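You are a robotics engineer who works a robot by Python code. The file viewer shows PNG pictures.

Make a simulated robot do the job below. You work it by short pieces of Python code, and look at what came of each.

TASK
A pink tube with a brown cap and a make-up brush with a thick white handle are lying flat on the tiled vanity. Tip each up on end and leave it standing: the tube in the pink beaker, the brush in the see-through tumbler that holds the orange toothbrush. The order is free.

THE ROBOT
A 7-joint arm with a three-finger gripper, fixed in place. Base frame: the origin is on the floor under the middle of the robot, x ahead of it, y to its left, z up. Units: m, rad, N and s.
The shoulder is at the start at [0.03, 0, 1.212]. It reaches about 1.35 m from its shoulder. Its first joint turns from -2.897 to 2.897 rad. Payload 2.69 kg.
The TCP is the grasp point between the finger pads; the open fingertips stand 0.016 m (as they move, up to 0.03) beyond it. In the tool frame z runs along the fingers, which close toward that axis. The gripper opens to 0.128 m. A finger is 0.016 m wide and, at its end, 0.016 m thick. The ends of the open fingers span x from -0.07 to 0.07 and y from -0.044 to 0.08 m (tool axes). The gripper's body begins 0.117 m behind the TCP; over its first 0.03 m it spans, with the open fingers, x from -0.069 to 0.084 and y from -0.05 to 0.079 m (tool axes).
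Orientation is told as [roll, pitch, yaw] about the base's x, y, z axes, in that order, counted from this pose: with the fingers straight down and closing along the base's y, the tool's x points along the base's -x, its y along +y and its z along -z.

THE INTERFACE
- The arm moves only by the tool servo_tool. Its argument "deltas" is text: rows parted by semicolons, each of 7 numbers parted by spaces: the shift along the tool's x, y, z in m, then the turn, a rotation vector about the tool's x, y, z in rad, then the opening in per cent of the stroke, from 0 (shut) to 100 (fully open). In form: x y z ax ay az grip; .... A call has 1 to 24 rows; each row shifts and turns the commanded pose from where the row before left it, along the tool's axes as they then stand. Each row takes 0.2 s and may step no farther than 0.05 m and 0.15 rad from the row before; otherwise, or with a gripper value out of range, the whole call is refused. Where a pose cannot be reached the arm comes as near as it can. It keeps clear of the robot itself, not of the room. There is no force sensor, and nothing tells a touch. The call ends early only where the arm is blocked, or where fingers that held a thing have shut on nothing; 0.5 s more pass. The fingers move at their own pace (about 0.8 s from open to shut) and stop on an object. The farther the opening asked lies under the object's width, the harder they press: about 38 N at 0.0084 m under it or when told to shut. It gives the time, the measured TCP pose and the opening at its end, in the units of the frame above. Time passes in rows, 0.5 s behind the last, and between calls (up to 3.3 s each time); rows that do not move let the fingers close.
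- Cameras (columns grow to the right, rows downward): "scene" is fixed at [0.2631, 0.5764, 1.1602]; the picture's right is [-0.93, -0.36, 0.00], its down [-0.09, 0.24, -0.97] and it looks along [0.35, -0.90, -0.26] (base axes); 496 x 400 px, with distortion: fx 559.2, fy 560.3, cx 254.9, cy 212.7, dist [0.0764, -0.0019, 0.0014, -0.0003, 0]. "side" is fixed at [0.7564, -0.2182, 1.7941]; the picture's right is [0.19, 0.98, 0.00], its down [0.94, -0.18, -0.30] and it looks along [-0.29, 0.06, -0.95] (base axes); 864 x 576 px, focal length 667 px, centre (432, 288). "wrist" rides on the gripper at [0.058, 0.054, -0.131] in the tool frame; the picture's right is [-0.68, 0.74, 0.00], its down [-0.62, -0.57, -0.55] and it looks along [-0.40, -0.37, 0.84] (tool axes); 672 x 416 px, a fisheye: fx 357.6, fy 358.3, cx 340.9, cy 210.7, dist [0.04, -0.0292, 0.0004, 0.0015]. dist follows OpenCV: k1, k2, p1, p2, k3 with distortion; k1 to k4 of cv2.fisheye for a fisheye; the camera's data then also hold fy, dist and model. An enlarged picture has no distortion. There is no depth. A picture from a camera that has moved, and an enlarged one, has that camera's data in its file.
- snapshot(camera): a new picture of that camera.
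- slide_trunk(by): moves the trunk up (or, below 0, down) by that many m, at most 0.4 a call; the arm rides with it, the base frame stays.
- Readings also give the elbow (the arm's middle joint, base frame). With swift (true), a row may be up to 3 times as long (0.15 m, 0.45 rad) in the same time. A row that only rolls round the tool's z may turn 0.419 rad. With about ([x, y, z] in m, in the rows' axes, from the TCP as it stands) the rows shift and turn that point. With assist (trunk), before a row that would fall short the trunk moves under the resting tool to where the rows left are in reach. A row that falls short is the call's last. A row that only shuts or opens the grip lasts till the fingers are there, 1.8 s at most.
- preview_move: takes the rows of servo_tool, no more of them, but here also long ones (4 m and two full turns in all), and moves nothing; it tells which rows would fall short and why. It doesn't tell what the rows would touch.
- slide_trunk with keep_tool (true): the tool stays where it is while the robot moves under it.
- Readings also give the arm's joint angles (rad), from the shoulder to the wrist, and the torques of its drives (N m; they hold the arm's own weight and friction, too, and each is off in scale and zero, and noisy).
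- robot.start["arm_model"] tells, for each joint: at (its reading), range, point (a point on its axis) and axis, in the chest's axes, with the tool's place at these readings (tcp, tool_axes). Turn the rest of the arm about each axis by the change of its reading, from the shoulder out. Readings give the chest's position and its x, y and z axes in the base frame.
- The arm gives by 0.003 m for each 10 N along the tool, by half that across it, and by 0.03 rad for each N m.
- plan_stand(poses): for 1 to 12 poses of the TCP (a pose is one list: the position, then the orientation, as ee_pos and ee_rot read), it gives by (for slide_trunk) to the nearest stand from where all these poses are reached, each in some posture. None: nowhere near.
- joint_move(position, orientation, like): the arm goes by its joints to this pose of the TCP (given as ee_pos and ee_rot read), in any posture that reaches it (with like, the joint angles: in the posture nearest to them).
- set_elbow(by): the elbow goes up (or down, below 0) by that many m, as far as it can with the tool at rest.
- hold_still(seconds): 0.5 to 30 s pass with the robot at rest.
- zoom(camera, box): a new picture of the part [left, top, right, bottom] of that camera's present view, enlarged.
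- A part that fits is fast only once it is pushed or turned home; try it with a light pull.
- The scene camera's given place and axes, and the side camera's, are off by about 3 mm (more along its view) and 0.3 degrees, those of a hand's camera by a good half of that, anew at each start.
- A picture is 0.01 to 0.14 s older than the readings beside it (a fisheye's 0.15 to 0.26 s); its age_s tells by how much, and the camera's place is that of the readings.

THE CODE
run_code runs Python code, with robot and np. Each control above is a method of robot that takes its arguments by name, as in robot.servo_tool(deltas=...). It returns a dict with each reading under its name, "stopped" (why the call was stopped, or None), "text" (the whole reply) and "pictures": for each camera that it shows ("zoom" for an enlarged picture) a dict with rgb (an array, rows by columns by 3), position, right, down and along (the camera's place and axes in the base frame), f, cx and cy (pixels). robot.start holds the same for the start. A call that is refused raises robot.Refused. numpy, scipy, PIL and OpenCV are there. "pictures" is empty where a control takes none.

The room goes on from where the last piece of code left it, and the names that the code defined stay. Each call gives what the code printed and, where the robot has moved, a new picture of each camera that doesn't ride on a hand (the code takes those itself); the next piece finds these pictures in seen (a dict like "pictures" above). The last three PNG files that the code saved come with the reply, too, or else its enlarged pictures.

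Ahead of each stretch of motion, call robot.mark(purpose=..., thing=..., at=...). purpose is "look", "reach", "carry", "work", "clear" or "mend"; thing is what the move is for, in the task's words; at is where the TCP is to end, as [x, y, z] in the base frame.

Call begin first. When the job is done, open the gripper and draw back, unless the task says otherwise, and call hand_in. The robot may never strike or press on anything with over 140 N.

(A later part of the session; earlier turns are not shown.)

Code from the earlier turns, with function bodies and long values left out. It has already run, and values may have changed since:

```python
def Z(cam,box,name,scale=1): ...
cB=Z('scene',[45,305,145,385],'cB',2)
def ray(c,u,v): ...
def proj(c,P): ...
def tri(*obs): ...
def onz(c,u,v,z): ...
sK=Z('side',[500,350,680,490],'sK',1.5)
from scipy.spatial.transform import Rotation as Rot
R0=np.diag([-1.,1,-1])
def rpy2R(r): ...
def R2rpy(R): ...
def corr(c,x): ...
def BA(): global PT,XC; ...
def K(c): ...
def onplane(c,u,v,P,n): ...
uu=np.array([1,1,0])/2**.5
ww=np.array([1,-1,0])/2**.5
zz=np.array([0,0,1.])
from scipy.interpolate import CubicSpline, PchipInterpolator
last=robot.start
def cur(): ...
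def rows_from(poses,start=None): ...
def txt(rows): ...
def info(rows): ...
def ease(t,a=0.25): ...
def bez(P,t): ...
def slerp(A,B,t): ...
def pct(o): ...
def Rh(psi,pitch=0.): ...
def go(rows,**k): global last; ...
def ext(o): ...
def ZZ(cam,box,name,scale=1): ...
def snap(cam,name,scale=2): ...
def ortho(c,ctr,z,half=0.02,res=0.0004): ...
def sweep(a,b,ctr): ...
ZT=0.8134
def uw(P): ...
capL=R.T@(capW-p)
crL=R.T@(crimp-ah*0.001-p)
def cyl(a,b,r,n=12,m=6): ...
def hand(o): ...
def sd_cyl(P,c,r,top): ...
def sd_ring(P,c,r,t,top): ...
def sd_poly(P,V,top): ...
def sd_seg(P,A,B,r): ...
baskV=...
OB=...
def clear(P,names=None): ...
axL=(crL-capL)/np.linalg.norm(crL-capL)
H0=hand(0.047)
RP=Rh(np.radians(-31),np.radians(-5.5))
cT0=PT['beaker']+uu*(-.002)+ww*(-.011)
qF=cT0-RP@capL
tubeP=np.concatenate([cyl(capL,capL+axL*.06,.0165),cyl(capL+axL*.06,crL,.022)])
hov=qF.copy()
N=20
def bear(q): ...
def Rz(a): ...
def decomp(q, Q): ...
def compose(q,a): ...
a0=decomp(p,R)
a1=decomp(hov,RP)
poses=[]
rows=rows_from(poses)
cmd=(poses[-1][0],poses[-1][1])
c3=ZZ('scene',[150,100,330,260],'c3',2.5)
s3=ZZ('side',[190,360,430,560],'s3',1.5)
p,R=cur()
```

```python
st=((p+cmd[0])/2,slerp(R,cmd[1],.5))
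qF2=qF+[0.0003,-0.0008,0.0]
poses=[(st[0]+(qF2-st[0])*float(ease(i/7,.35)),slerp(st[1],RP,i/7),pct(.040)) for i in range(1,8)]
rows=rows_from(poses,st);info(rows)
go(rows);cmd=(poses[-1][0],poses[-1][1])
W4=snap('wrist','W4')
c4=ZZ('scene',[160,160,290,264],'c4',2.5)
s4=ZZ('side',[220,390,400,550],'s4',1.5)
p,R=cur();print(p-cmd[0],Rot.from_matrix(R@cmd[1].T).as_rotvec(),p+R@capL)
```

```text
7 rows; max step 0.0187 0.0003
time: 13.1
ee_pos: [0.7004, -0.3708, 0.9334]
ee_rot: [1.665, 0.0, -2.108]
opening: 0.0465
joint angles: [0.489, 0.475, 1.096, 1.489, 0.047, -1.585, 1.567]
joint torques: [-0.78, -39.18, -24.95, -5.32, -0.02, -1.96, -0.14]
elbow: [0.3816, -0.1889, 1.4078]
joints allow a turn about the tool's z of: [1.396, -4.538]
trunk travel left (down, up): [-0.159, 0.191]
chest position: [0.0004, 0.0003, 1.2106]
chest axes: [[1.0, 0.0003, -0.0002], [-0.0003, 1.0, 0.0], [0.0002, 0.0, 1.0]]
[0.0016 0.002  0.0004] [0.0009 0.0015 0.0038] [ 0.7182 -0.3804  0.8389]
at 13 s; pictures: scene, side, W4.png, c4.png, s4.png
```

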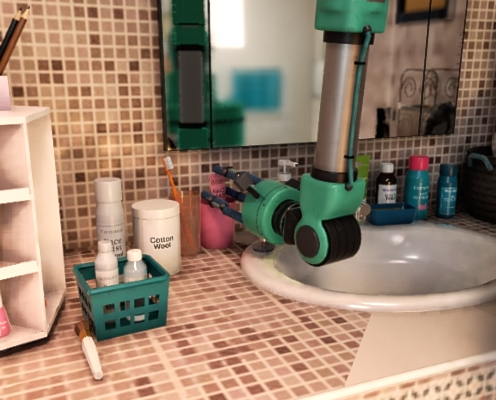

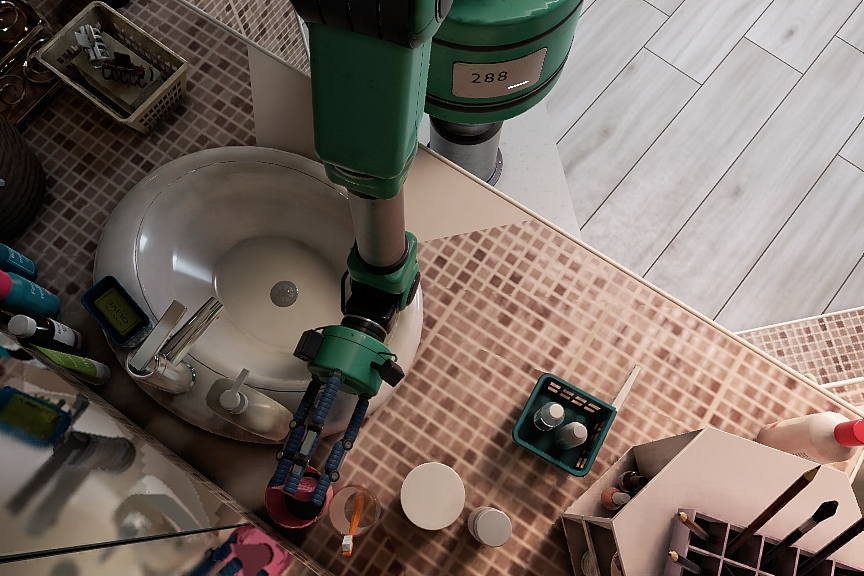

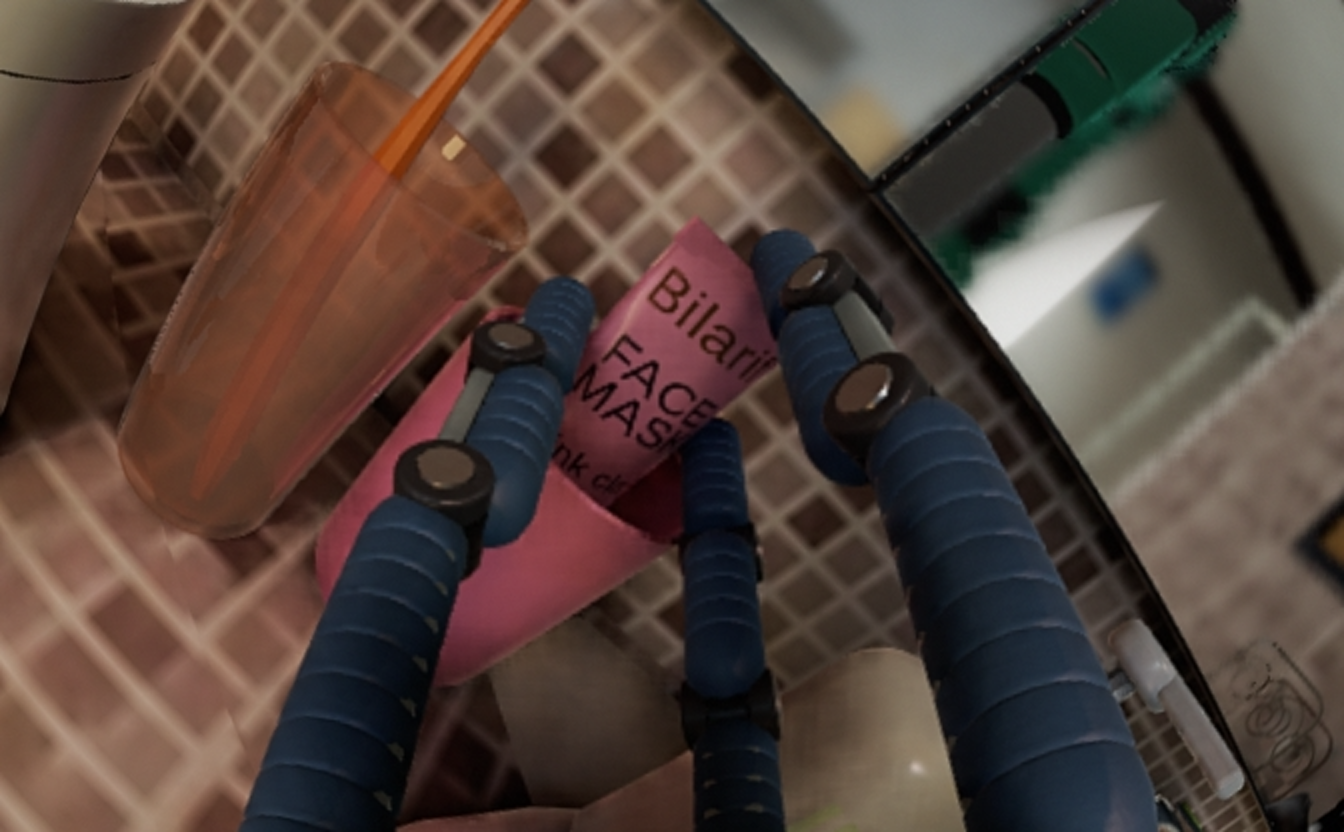

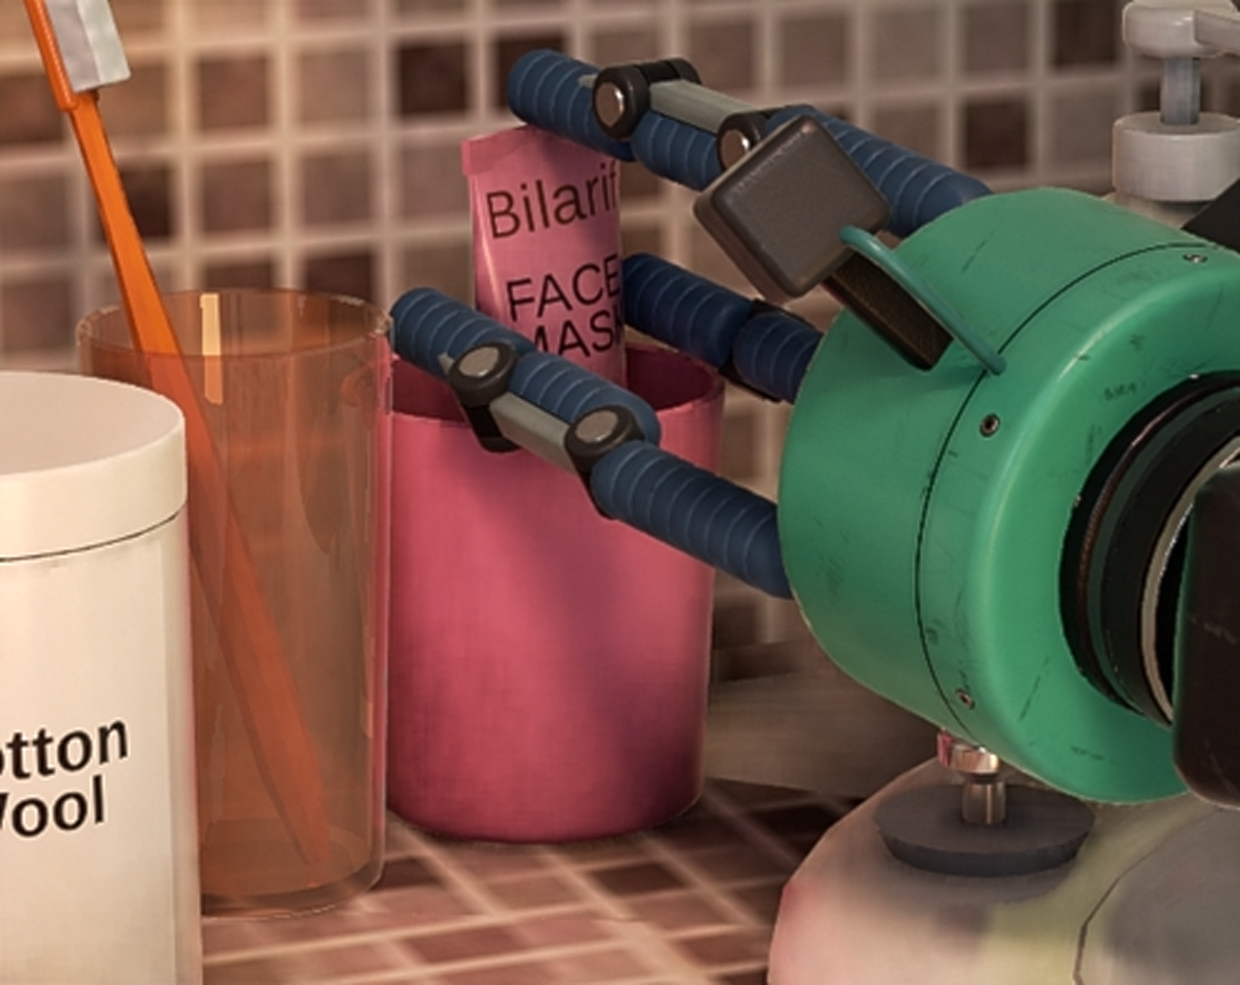

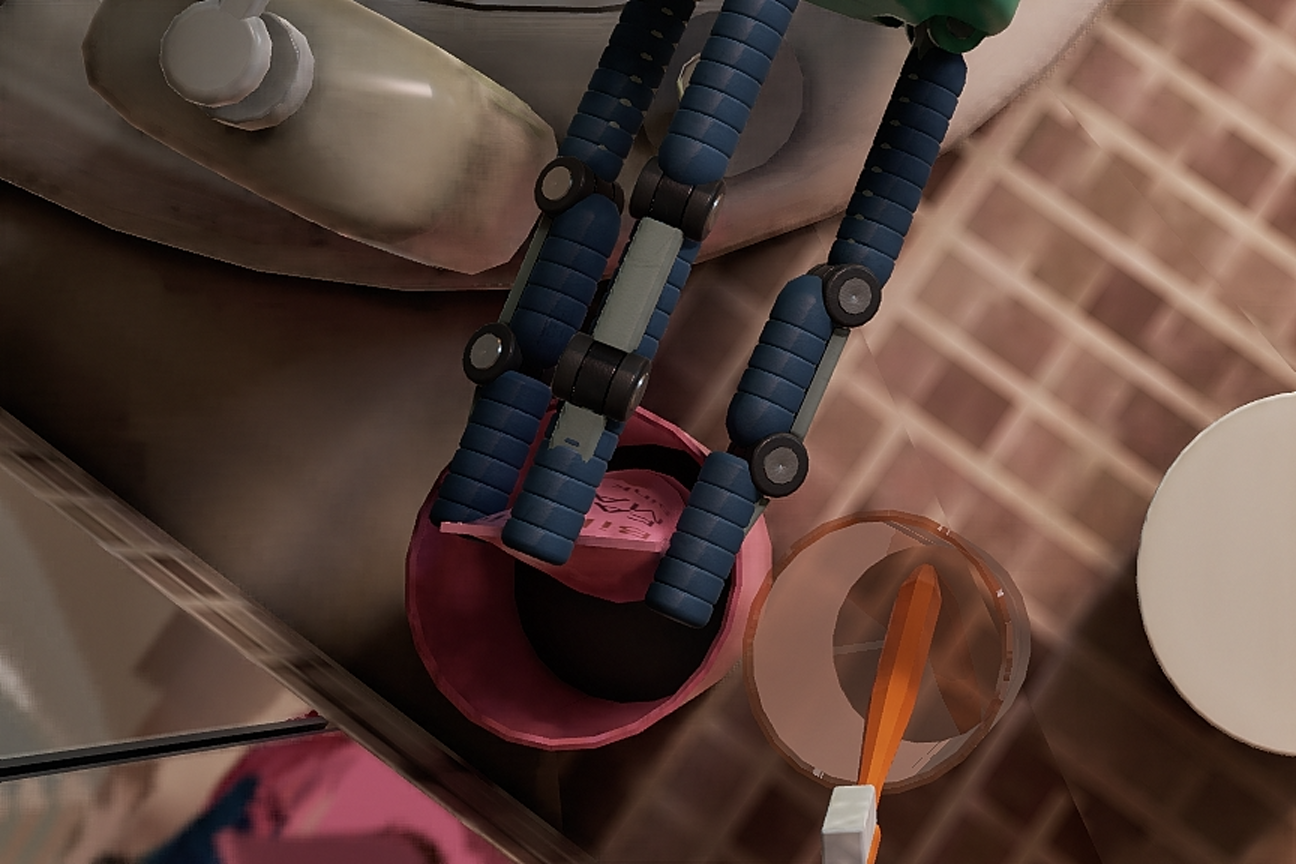

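```python
robot.mark(purpose='clear',thing='pink tube with a brown cap',at=[float(x) for x in (p-RP[:,2]*.06+[0,0,.07])])
q=cmd[0]+[-.0005,-.0006,-.0008]
poses=[(q,cmd[1],pct(o)) for o in (.0455,.049,.0525,.056,.0595)]
go(rows_from(poses,cmd));cmd=(q,cmd[1])
W5=snap('wrist','W5')
c5=ZZ('scene',[160,160,290,264],'c5',2.5)
s5=ZZ('side',[220,390,400,550],'s5',1.5)
```

```text
time: 14.3
ee_pos: [0.6986, -0.3729, 0.932]
ee_rot: [1.672, 0.009, -2.107]
opening: 0.0596
joint angles: [0.492, 0.478, 1.1, 1.485, 0.045, -1.59, 1.574]
joint torques: [-0.97, -38.68, -24.26, -5.68, -0.07, -1.87, -0.05]
elbow: [0.3839, -0.191, 1.4105]
joints allow a turn about the tool's z of: [1.396, -4.538]
trunk travel left (down, up): [-0.159, 0.191]
chest position: [0.0002, 0.0002, 1.2106]
chest axes: [[1.0, 0.0003, 0.0], [-0.0003, 1.0, 0.0], [0.0, 0.0, 1.0]]
at 14 s; pictures: scene, side, W5.png, c5.png, s5.png
```

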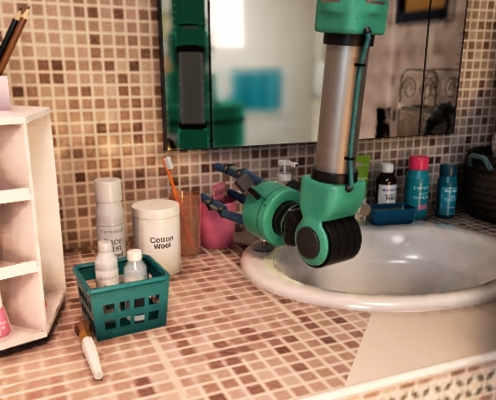

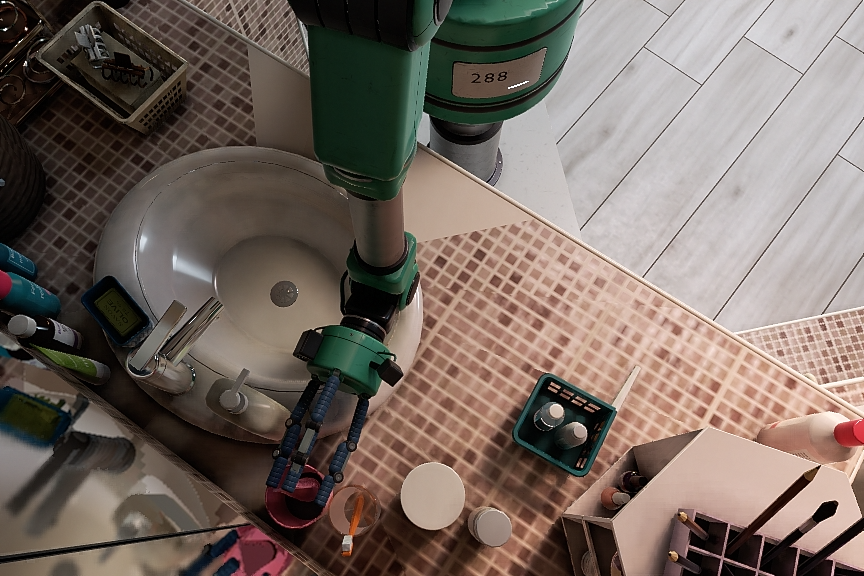

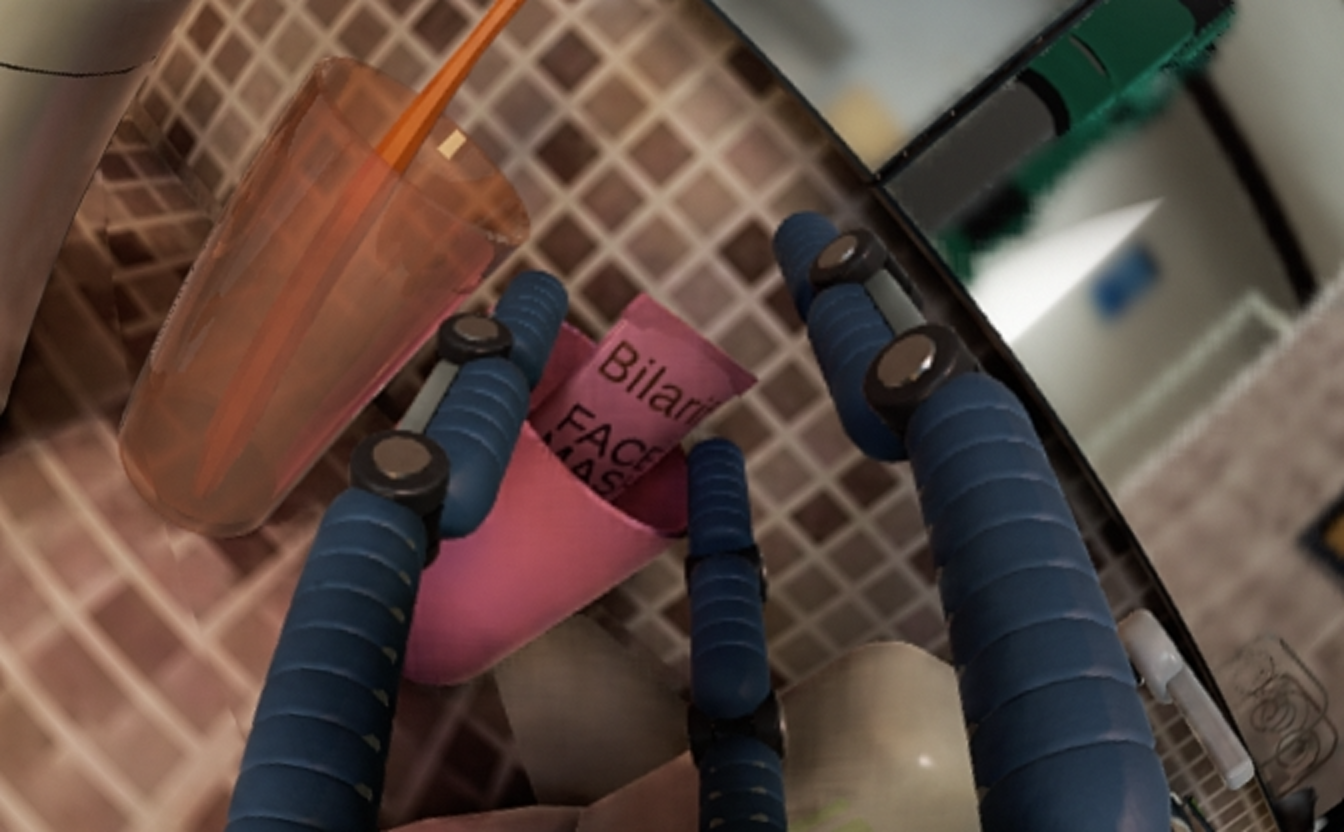

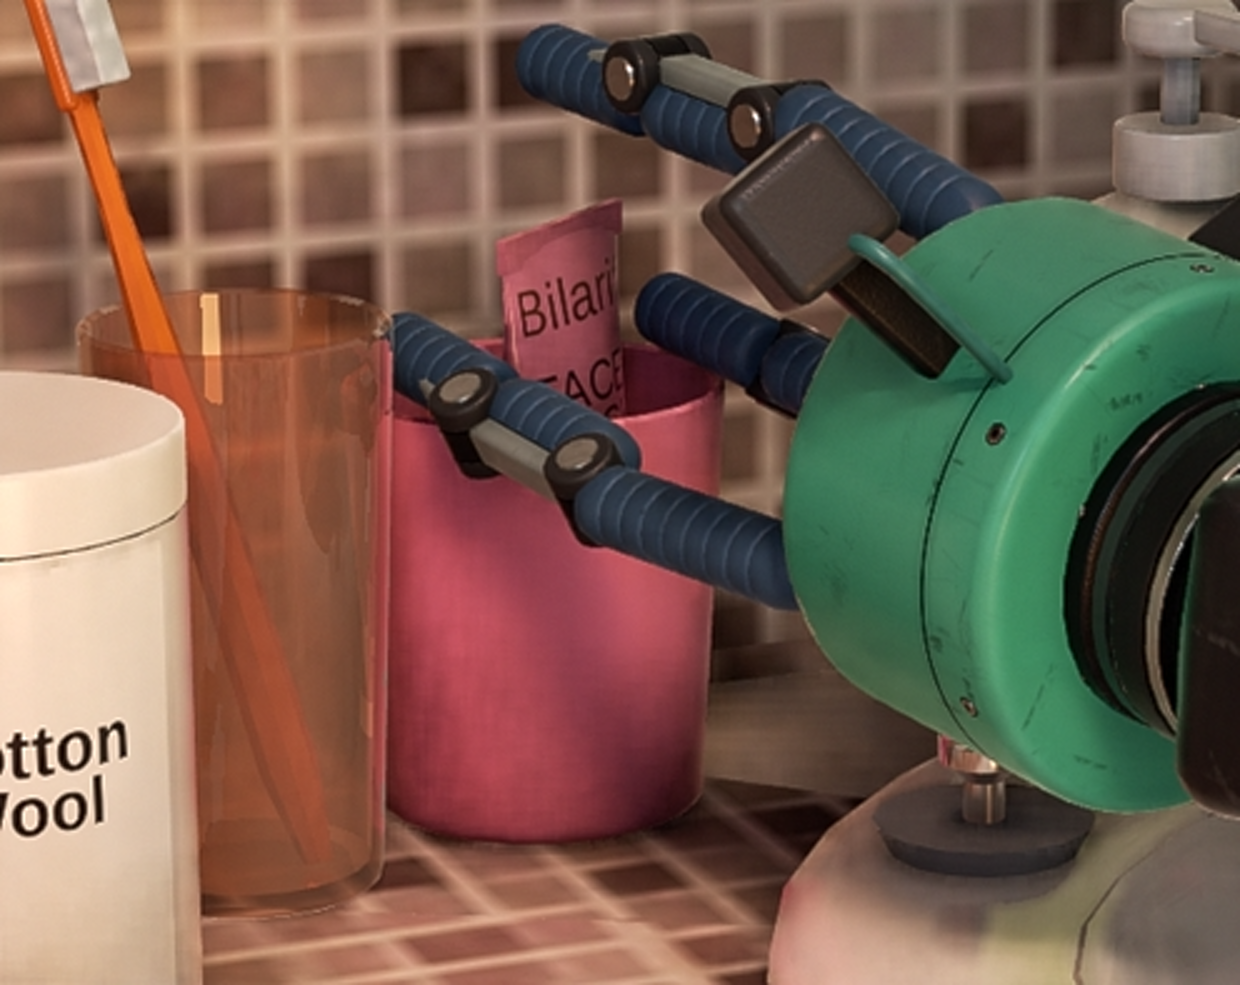

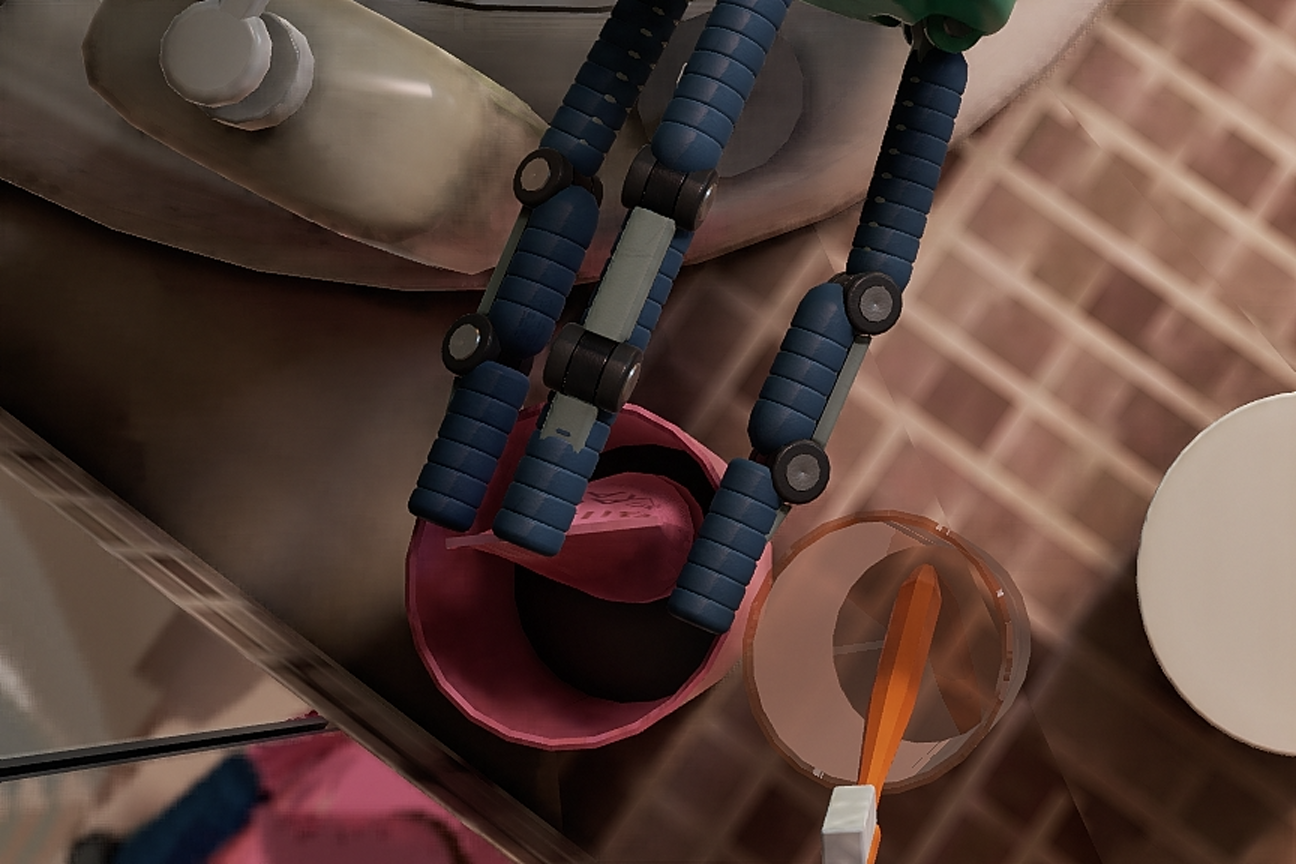

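```python
tc=[tri((K(s5),660,530),(K(c5),498,242)),tri((K(s5),447,542),(K(c5),618,200))];print(tc)
tubeTop=(tc[0][0]+tc[1][0])/2
OB['tube']=lambda P:np.min([sd_seg(P,tc[0][0]-zz*h,tc[1][0]-zz*h,.001+h*.05) for h in (0,.01,.02,.03)],0)
def plane(c,a,b):
    o,d1=ray(K(c),*a);_,d2=ray(K(c),*b);n=np.cross(d1,d2);return o,n/np.linalg.norm(n)
o1,n1=plane(sK,(945,104),(800,349));o2,n2=plane(cB,(534,692),(377,238))
bd=np.cross(n1,n2);bd*=np.sign(bd@ww)/np.linalg.norm(bd);print('dir',bd,np.degrees(np.arctan2(bd[1],bd[0])))
be=PT['brushend']
for n,u,v,wpx in [('end',534,692,82),('max',441,425,140),('h/f',421,366,119),('f/b',397,298,120),('bmax',377,238,174)]:
    o,d=ray(K(cB),u,v);A=np.stack([bd,-d],1);s,t=np.linalg.lstsq(A,o-be,rcond=None)[0];print(n,round(s,4),be+s*bd,round(wpx/cB['f']*t*(d@cB['along'])**2/2,4))
bh=bd*[1,1,0];bh/=np.linalg.norm(bh);bl=np.cross(zz,bh)
def graspB(s1,lf,lr,r=.020,gap=.001):
    yaw=np.arctan2(bh[1],bh[0])+np.pi/3
    Q=Rot.from_rotvec(-bl*np.radians(lf)+bh*np.radians(lr)).as_matrix()@rpy2R([0,0,yaw])
    c=be+bd*s1+bl*r/4;q=c-Q[:,2]*.022
    q=q-Q[:,2]*(ZT+gap-min((q+hand(o)@Q.T)[:,2].min() for o in (.024,.04)))
    return q,Q
for s1,lf,lr in [(.076,0,0),(.078,4,2),(.08,4,3),(.082,5,3),(.084,6,3)]:
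    q,Q=graspB(s1,lf,lr);print(s1,lf,lr,q,Q[:,2],clear(q+hand(.04)@Q.T,['basket','org','bot1','bot2','table']),clear(q+hand(.024)@Q.T,['basket']),[(q+Q@[.02*np.cos(a),.02*np.sin(a),.0293])[2].round(4)-ZT for a in np.radians([90,-30,210])])
```

```text
[(array([ 0.7208, -0.361 ,  0.94  ]), array([0.0006, 0.0006])), (array([ 0.7151, -0.4084,  0.9402]), array([0.0001, 0.0001]))]
dir [ 0.7124 -0.7013 -0.0249] -44.549481913313485
end 0.0 [0.6353 0.113  0.8213] 0.0044
max 0.073 [0.6873 0.0618 0.8194] 0.0083
h/f 0.0911 [0.7002 0.0491 0.819 ] 0.0072
f/b 0.1131 [0.7159 0.0336 0.8184] 0.0075
bmax 0.1334 [0.7303 0.0194 0.8179] 0.0111
0.076 0 0 [0.6929 0.0632 0.8443] [ 0.  0. -1.] {'basket': 0.0019, 'org': 0.002, 'bot1': 0.0434, 'bot2': 0.0345, 'table': 0.001} {'basket': 0.0013} [np.float64(0.0015999999999999348), np.float64(0.0015999999999999348), np.float64(0.0015999999999999348)]
0.078 4 2 [0.6924 0.0625 0.8461] [ 0.0742 -0.0241 -0.997 ] {'basket': 0.0017, 'org': 0.0062, 'bot1': 0.0431, 'bot2': 0.0403, 'table': 0.001} {'basket': 0.0011} [np.float64(0.0025999999999999357), np.float64(0.0028000000000000247), np.float64(0.0050000000000000044)]
0.08 4 3 [0.6934 0.0607 0.8464] [ 0.0864 -0.0116 -0.9962] {'basket': -0.0003, 'org': 0.0064, 'bot1': 0.0411, 'bot2': 0.0388, 'table': 0.001} {'basket': -0.0009} [np.float64(0.0030999999999999917), np.float64(0.0027000000000000357), np.float64(0.005499999999999949)]
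0.082 5 3 [0.6945 0.0597 0.8464] [ 0.0988 -0.0239 -0.9948] {'basket': -0.0023, 'org': 0.006, 'bot1': 0.0399, 'bot2': 0.0397, 'table': 0.001} {'basket': -0.0029} [np.float64(0.0029000000000000137), np.float64(0.0028000000000000247), np.float64(0.005900000000000016)]
0.084 6 3 [0.6955 0.0586 0.8468] [ 0.1111 -0.0361 -0.9932] {'basket': -0.0043, 'org': 0.0057, 'bot1': 0.0387, 'bot2': 0.0385, 'table': 0.001} {'basket': -0.0049} [np.float64(0.0030000000000000027), np.float64(0.0032999999999999696), np.float64(0.006700000000000039)]
at 14 s; pictures: none, as the robot has not moved
```

```python
bd=bh.copy()
OB['basket']=lambda P:sd_poly(P,baskV,.889)+np.clip((.88-P[:,2])/.066,0,1)*.007
for s1,lf,lr in [(.078,4,2),(.078,4,3.5),(.08,5,3.5)]:
    q,Q=graspB(s1,lf,lr);Hh=hand(.038);P=q+Hh@Q.T
    print(clear(P,['basket','org']),Hh[OB['org'](P).argmin()],Hh[OB['basket'](P).argmin()],'body',clear(P[Hh[:,2]<-.11],['org']))
qB,RB=graspB(.078,4,3.5)
preB=qB-RB[:,2]*.04-bh*.008
p,R=cur()
W=np.array([p,p+[0,0,.012]-RP[:,2]*.010+RP[:,0]*.0015,p+[0,0,.04]-RP[:,2]*.026+RP[:,0]*.005,p+[0,0,.066]-RP[:,2]*.05+RP[:,0]*.02,[.635,-.27,1.02],[.635,-.15,1.02],[.65,-.02,.995],[.670,.05,.95],preB])
d=np.r_[0,np.cumsum(np.linalg.norm(np.diff(W,axis=0),axis=1))];cs=CubicSpline(d/d[-1],W,bc_type='natural')
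a0=decomp(p,R);a1=decomp(preB,RB);print(a0,a1)
N=24;poses=[]
for i in range(1,N+1):
    q=cs(float(ease(i/N,.16)))
    s=float(ease((i-3)/18,.2));s2=float(ease((i-4)/6,.3));s3=float(ease((i-18)/6,.3));s4=float(ease((i-6)/16,.25))
    a=np.array([a0[0]+(a1[0]-a0[0])*s,a0[1]*(1-s2)+a1[1]*s3,a0[2]+(a1[2]-a0[2])*s4])
    o=.0595+(.038-.0595)*np.clip((i-8)/6,0,1)
    poses.append((q,compose(q,a),pct(o)))
rows=rows_from(poses);info(rows)
for q,Q,g in poses:
    cl=clear(q+hand(g*.00128)@Q.T);k=sorted(cl,key=cl.get)[:3];print(q,[(n,cl[n]) for n in k])
print(robot.preview_move(deltas=txt(rows))['text'])
```

```text
{'basket': 0.005, 'org': 0.0068} [-0.0464 -0.0147 -0.0078] [ 0.0237 -0.0258 -0.0118] body {'org': 0.009}
{'basket': 0.0051, 'org': 0.0078} [-0.0464 -0.0147 -0.0078] [ 0.0237 -0.0258 -0.0118] body {'org': 0.0127}
{'basket': 0.0037, 'org': 0.0074} [-0.0464 -0.0147 -0.0078] [ 0.0229 -0.0253 -0.008 ] body {'org': 0.0129}
[-1.672  -0.0279 -1.577 ] [-0.0916 -0.0149  0.1673]
24 rows; max step 0.0292 0.2163
[ 0.6966 -0.3713  0.9346] [('soap', 0.0012), ('tube', 0.0024), ('tumbler', 0.003)]
[ 0.691  -0.3667  0.9427] [('soap', 0.0014), ('tumbler', 0.0043), ('tube', 0.0044)]
[ 0.6835 -0.3606  0.9582] [('tube', 0.006), ('soap', 0.0063), ('tumbler', 0.0096)]
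[ 0.6751 -0.3485  0.9783] [('soap', 0.0183), ('pump', 0.0244), ('tube', 0.0258)]
[ 0.665  -0.3278  0.9947] [('pump', 0.0313), ('soap', 0.0357), ('tumbler', 0.0431)]
[ 0.6523 -0.3057  1.0074] [('pump', 0.0487), ('soap', 0.0577), ('tumbler', 0.0625)]
[ 0.6399 -0.2825  1.0167] [('pump', 0.0708), ('cotton', 0.0713), ('soap', 0.0834)]
[ 0.6317 -0.2574  1.0223] [('cotton', 0.0745), ('pump', 0.0957), ('soap', 0.1041)]
[ 0.6287 -0.2304  1.0245] [('cotton', 0.0793), ('tumbler', 0.1179), ('pump', 0.1231)]
[ 0.6294 -0.2021  1.0243] [('cotton', 0.0864), ('mist', 0.1272), ('tumbler', 0.1283)]
[ 0.6323 -0.1733  1.0223] [('cotton', 0.0951), ('mist', 0.1138), ('bot1', 0.1171)]
[ 0.6356 -0.1448  1.0194] [('bot1', 0.0966), ('cotton', 0.0967), ('basket', 0.1043)]
[ 0.6382 -0.117   1.0162] [('bot1', 0.0802), ('basket', 0.0932), ('cotton', 0.0998)]
[ 0.6407 -0.0897  1.0122] [('bot1', 0.0679), ('bot2', 0.0803), ('basket', 0.0841)]
[ 0.6435 -0.0628  1.007 ] [('bot1', 0.0596), ('bot2', 0.0636), ('basket', 0.0759)]
[ 0.6471 -0.036   1.0001] [('bot2', 0.0541), ('bot1', 0.0542), ('basket', 0.0692)]
[ 0.6523 -0.0092  0.9911] [('bot2', 0.0423), ('bot1', 0.0482), ('basket', 0.0631)]
[0.6587 0.0166 0.9792] [('bot2', 0.0271), ('bot1', 0.0414), ('org', 0.0498)]
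[0.6656 0.0387 0.9633] [('bot2', 0.0242), ('org', 0.0283), ('basket', 0.0434)]
[0.672  0.0543 0.9425] [('basket', 0.0256), ('org', 0.0261), ('bot2', 0.0339)]
[0.6769 0.0622 0.9194] [('basket', 0.0043), ('org', 0.0214), ('bot2', 0.0378)]
[0.6801 0.0656 0.9013] [('basket', 0.0078), ('org', 0.0165), ('bot2', 0.0425)]
[0.682  0.0673 0.8902] [('basket', 0.0096), ('org', 0.0141), ('bot2', 0.0444)]
[0.6826 0.0678 0.8865] [('basket', 0.0103), ('org', 0.0133), ('table', 0.0409)]
would fall short: row 17, 18, 19 (row 17: the arm can't take that pose from this posture; short by 0.024 m and 0.175 rad; another posture of the arm reaches the last pose; with assist the robot looks for a place from which the rows are in reach)
at 14 s; pictures: scene, side
```

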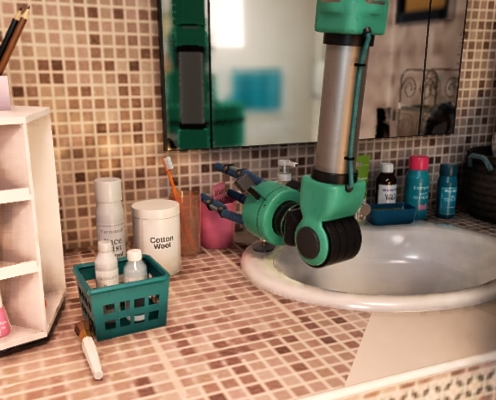

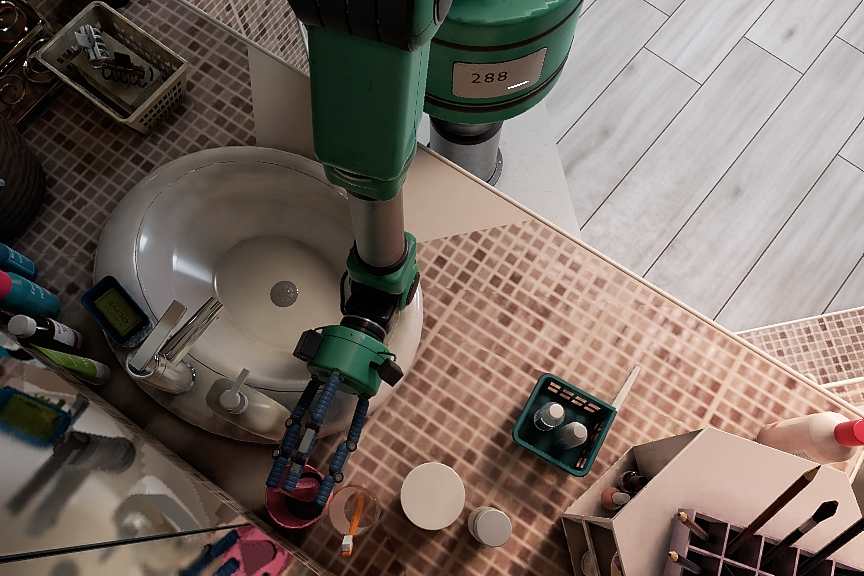

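```python
p,R=cur()
out=p+[0,0,.066]-RP[:,2]*.05+RP[:,0]*.02
W=[p,p+[0,0,.022]-RP[:,2]*.016+RP[:,0]*.003,p+[0,0,.05]-RP[:,2]*.03+RP[:,0]*.006,out]
a0=decomp(p,R);aO=a0+[0.10,0,0];aO[1]=0
posesA=[]
for i in range(1,7):
    q=bez(W,float(ease(i/6,.3)));s=float(ease((i-2)/4,.3));posesA.append((q,compose(q,a0+(aO-a0)*s),pct(.0595)))
W=np.array([out,[.64,-.26,1.02],[.638,-.15,1.025],[.65,-.02,1.005],[.672,.058,.955],[.680,.069,.915],preB])
d=np.r_[0,np.cumsum(np.linalg.norm(np.diff(W,axis=0),axis=1))];cs=CubicSpline(d/d[-1],W,bc_type='natural')
N=24;posesB=[]
for i in range(1,N+1):
    q=cs(float(ease(i/N,.16)))
    s=float(ease(i/22,.12));s3=float(ease((i-20)/4,.3));s4=float(ease(i/21,.12))
    a=np.array([aO[0]+(a1[0]-aO[0])*s,a1[1]*s3,aO[2]+(a1[2]-aO[2])*s4])
    o=.0595+(.038-.0595)*np.clip((i-4)/6,0,1)
    posesB.append((q,compose(q,a),pct(o)))
rows=rows_from(posesA+posesB);info(rows)
for q,Q,g in posesA+posesB:
    cl=clear(q+hand(g*.00128)@Q.T);k=sorted(cl,key=cl.get)[:3];print(q,[(n,cl[n]) for n in k])
print(robot.preview_move(deltas=txt(rows_from(posesB)))['text'])
```

```text
30 rows; max step 0.0253 0.1503
[ 0.6962 -0.3708  0.9361] [('soap', 0.0013), ('tube', 0.0021), ('tumbler', 0.0033)]
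[ 0.6894 -0.3644  0.949 ] [('soap', 0.0033), ('tumbler', 0.0043), ('tube', 0.0052)]
[ 0.6816 -0.3558  0.965 ] [('soap', 0.0098), ('tube', 0.0119), ('tumbler', 0.0134)]
[ 0.6741 -0.3453  0.9799] [('soap', 0.0209), ('pump', 0.0232), ('tumbler', 0.027)]
[ 0.6682 -0.3344  0.9903] [('pump', 0.0267), ('soap', 0.0305), ('tumbler', 0.0373)]
[ 0.6662 -0.3301  0.9932] [('pump', 0.0295), ('soap', 0.0338), ('tumbler', 0.0406)]
[ 0.665  -0.3274  0.9945] [('pump', 0.031), ('soap', 0.0356), ('tumbler', 0.0417)]
[ 0.6613 -0.3193  0.9982] [('pump', 0.0362), ('soap', 0.0424), ('tumbler', 0.0459)]
[ 0.6552 -0.3058  1.0042] [('pump', 0.0472), ('tumbler', 0.0555), ('soap', 0.0567)]
[ 0.6476 -0.2866  1.0119] [('cotton', 0.063), ('pump', 0.0666), ('tumbler', 0.0722)]
[ 0.641  -0.2646  1.0189] [('cotton', 0.0669), ('pump', 0.0904), ('tumbler', 0.0917)]
[ 0.6371 -0.2417  1.0234] [('cotton', 0.0721), ('tumbler', 0.1101), ('pump', 0.1143)]
[ 0.6356 -0.2177  1.0258] [('cotton', 0.0783), ('tumbler', 0.1207), ('mist', 0.1243)]
[ 0.6357 -0.1933  1.0265] [('cotton', 0.0861), ('mist', 0.1151), ('tumbler', 0.1311)]
[ 0.6369 -0.1686  1.0259] [('cotton', 0.0943), ('mist', 0.1103), ('basket', 0.1216)]
[ 0.6383 -0.1441  1.0246] [('cotton', 0.0997), ('bot1', 0.1049), ('mist', 0.1103)]
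[ 0.6397 -0.1199  1.0229] [('bot1', 0.0893), ('basket', 0.1016), ('cotton', 0.1041)]
[ 0.6412 -0.096   1.0205] [('bot1', 0.0769), ('bot2', 0.0895), ('basket', 0.0931)]
[ 0.6431 -0.0724  1.0171] [('bot1', 0.0677), ('bot2', 0.0757), ('basket', 0.0857)]
[ 0.6456 -0.0487  1.0125] [('bot1', 0.0614), ('bot2', 0.0662), ('basket', 0.0797)]
[ 0.6491 -0.0251  1.0065] [('bot1', 0.0569), ('bot2', 0.0602), ('basket', 0.0746)]
[ 0.6538 -0.0014  0.9987] [('bot2', 0.0506), ('bot1', 0.0523), ('basket', 0.0686)]
[0.6593 0.0211 0.9885] [('bot2', 0.0398), ('bot1', 0.0504), ('basket', 0.0615)]
[0.6653 0.0409 0.9752] [('bot2', 0.0337), ('org', 0.0501), ('basket', 0.0519)]
[0.6712 0.0562 0.958 ] [('org', 0.033), ('basket', 0.0384), ('bot2', 0.0399)]
[0.6764 0.0656 0.9364] [('org', 0.021), ('basket', 0.0218), ('bot2', 0.0444)]
[0.68   0.069  0.9147] [('basket', 0.0117), ('org', 0.0157), ('bot2', 0.046)]
[0.6817 0.0688 0.899 ] [('basket', 0.0112), ('org', 0.014), ('bot2', 0.046)]
[0.6824 0.0681 0.8896] [('basket', 0.0105), ('org', 0.0135), ('table', 0.044)]
[0.6826 0.0678 0.8865] [('basket', 0.0103), ('org', 0.0133), ('table', 0.0409)]
every row is in reach
at 14 s; pictures: scene, side
```

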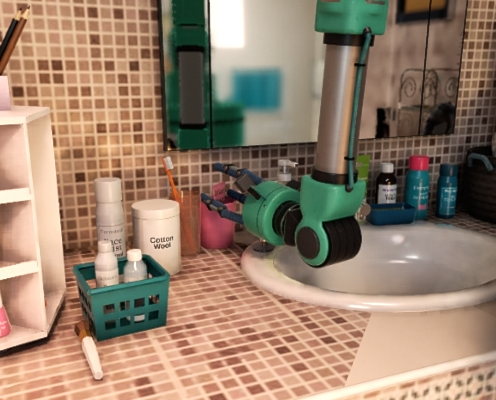

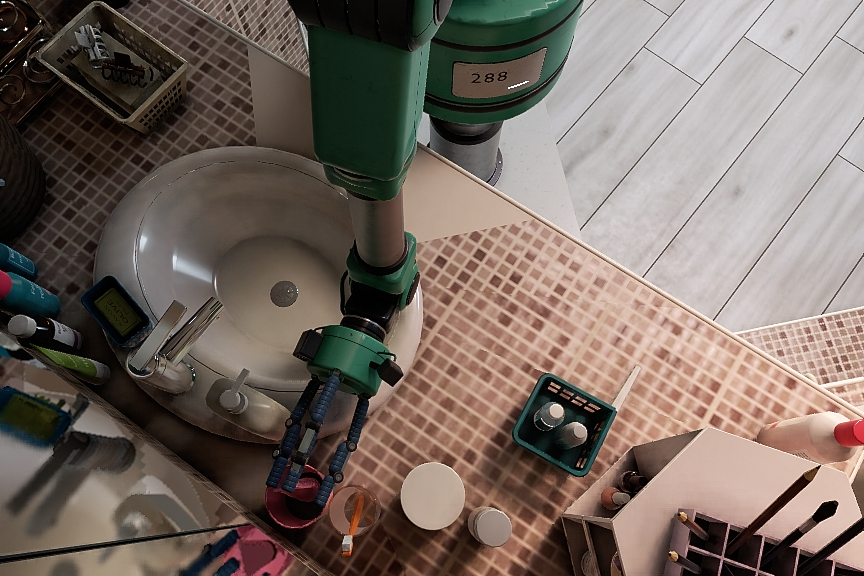

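```python
posesB=[]
for i in range(1,N+1):
    q=cs(float(ease(i/N,.16)))
    s=float(ease(i/22,.12));s3=float(ease((i-20)/4,.3));s4=float(ease(i/22,.12))
    a=np.array([aO[0]+(a1[0]-aO[0])*s,a1[1]*s3,aO[2]+(a1[2]-aO[2])*s4])
    o=.0595+(.038-.0595)*np.clip((i-4)/6,0,1)
    posesB.append((q,compose(q,a),pct(o)))
print(min(min(clear(q+hand(g*.00128)@Q.T).values()) for q,Q,g in posesB))
rA=rows_from(posesA);rB=rows_from(posesB,posesA[-1][:2]);info(rB)
go(rA)
pv=robot.preview_move(deltas=txt(rB))['text'];print(pv)
if last['stopped'] is None and 'every row' in pv:
    robot.mark(purpose='reach',thing='make-up brush with a thick white handle',at=[float(x) for x in qB])
    go(rB);cmd=posesB[-1][:2]
    p,R=cur();print(p-cmd[0],Rot.from_matrix(R@cmd[1].T).as_rotvec())
    W6=snap('wrist','W6')
    c6=ZZ('scene',[20,250,190,386],'c6',2.5)
    w6=ZZ('wrist',[250,70,450,290],'w6',2)
```

```text
0.0103
24 rows; max step 0.0253 0.1467
time: 15.8
ee_pos: [0.668, -0.3302, 0.9946]
ee_rot: [1.572, 0.002, -2.054]
opening: 0.0596
joint angles: [0.473, 0.257, 1.08, 1.716, 0.009, -1.484, 1.573]
joint torques: [-0.18, -32.24, -24.66, -6.07, -0.02, -1.89, 0.01]
elbow: [0.3391, -0.1592, 1.4964]
joints allow a turn about the tool's z of: [1.396, -4.538]
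trunk travel left (down, up): [-0.159, 0.191]
chest position: [0.0001, 0.0002, 1.2106]
chest axes: [[1.0, 0.0003, 0.0001], [-0.0003, 1.0, 0.0001], [-0.0001, -0.0001, 1.0]]
would fall short: row 17 (row 17: the arm can't take that pose from this posture; short by 0.016 m and 0.105 rad; another posture of the arm reaches the last pose; with assist the robot looks for a place from which the rows are in reach)
at 16 s; pictures: scene, side
```

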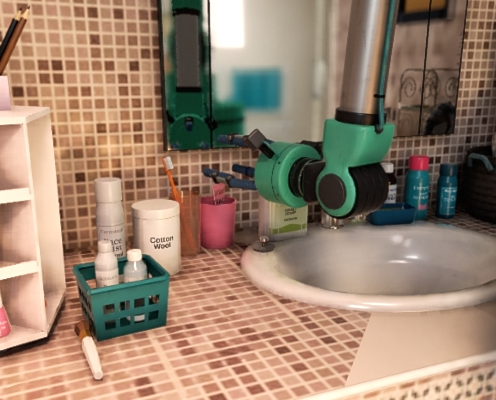

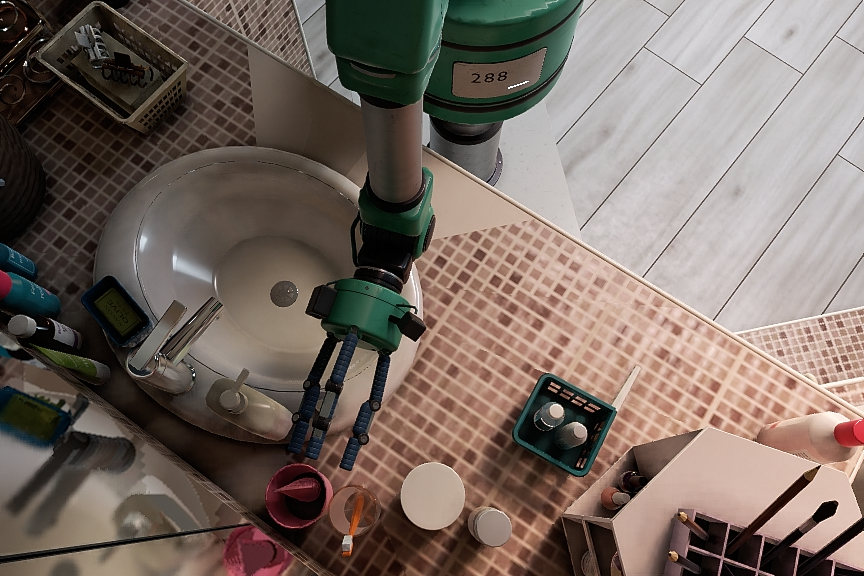

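```python
p,R=cur();aC=decomp(p,R);print(aC,aO)
def mkB(ns,n4,o4=0,side=0.,start=None):
    P=[]
    for i in range(1,N+1):
        q=cs(float(ease(i/N,.16)))
        s=float(ease(i/ns,.12));s3=float(ease((i-20)/4,.3));s4=float(ease((i-o4)/n4,.12))
        a=np.array([aO[0]+(a1[0]-aO[0])*s,a1[1]*s3+side*(1-s3),aO[2]+(a1[2]-aO[2])*s4])
        o=.0595+(.038-.0595)*np.clip((i-4)/6,0,1)
        P.append((q,compose(q,a),pct(o)))
    return P
for ns,n4,side in [(22,22,0),(22,22,.002),(22,22,-.002),(21,23,0),(23,22,0),(23,23,0),(22,23,0)]:
    for nm,st in (('cmd',posesA[-1][:2]),('meas',None)):
        P=mkB(ns,n4,0,side);r=rows_from(P,st)
        print(ns,n4,side,nm,np.linalg.norm(r[:,3:6],axis=1).max().round(3),robot.preview_move(deltas=txt(r))['text'][:130])
```

```text
[-1.572  -0.0052 -1.5728] [-1.572  0.    -1.577]
22 22 0 cmd 0.147 would fall short: row 17 (row 17: the arm can't take that pose from this posture; short by 0.016 m and 0.105 rad; another posture 
22 22 0 meas 0.147 every row is in reach
22 22 0.002 cmd 0.147 every row is in reach
22 22 0.002 meas 0.147 every row is in reach
22 22 -0.002 cmd 0.147 would fall short: row 17, 18, 19, 20, 21 (row 17: the arm can't take that pose from this posture; short by 0.016 m and 0.105 rad; 
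22 22 -0.002 meas 0.147 every row is in reach
21 23 0 cmd 0.146 every row is in reach
21 23 0 meas 0.146 every row is in reach
23 22 0 cmd 0.144 every row is in reach
23 22 0 meas 0.144 every row is in reach
23 23 0 cmd 0.141 every row is in reach
23 23 0 meas 0.141 every row is in reach
22 23 0 cmd 0.143 every row is in reach
22 23 0 meas 0.143 every row is in reach
at 16 s; pictures: scene, side
```

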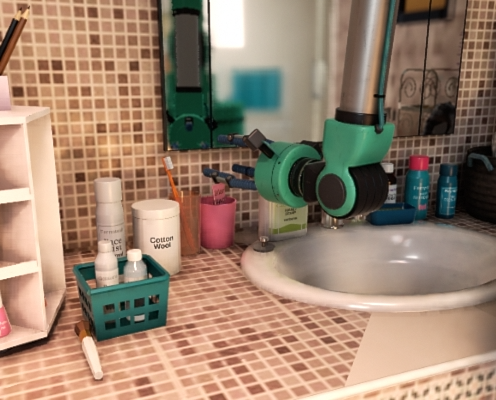

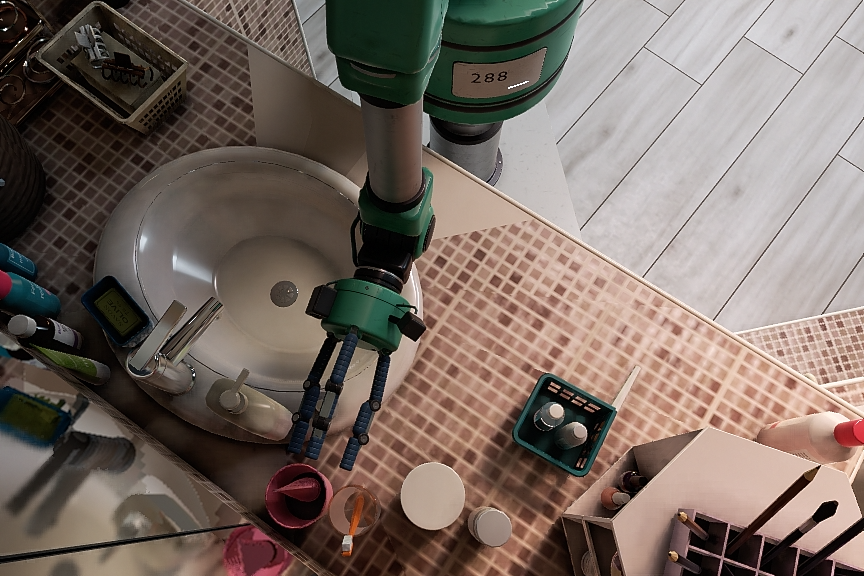

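```python
posesB=mkB(21,23)
mc=min(min(clear(q+hand(g*.00128)@Q.T).values()) for q,Q,g in posesB);print(mc)
rB=rows_from(posesB)
if mc>0.008:
    robot.mark(purpose='reach',thing='make-up brush with a thick white handle',at=[float(x) for x in qB])
    go(rB);cmd=posesB[-1][:2]
    p,R=cur();print(p-cmd[0],Rot.from_matrix(R@cmd[1].T).as_rotvec())
    W6=snap('wrist','W6')
    c6=ZZ('scene',[20,250,190,386],'c6',2.5)
    w6=ZZ('wrist',[250,70,450,290],'w6',2)
```

```text
0.0099
time: 21.0
ee_pos: [0.6813, 0.0681, 0.8859]
ee_rot: [-0.03, -0.087, 0.271]
opening: 0.0375
joint angles: [-0.11, 0.389, 0.541, 1.724, -0.038, 0.396, -0.124]
joint torques: [-0.45, -40.36, -27.74, -11.21, -0.04, -0.13, 0.03]
elbow: [0.3799, 0.0387, 1.5933]
joints allow a turn about the tool's z of: [3.142, -2.793]
trunk travel left (down, up): [-0.159, 0.191]
chest position: [0.0002, 0.0003, 1.2106]
chest axes: [[1.0, 0.0003, 0.0], [-0.0003, 1.0, 0.0], [0.0, 0.0, 1.0]]
[-0.0013  0.0003 -0.0006] [-0.0002  0.0008  0.    ]
at 21 s; pictures: scene, side, W6.png, c6.png, w6.png
```

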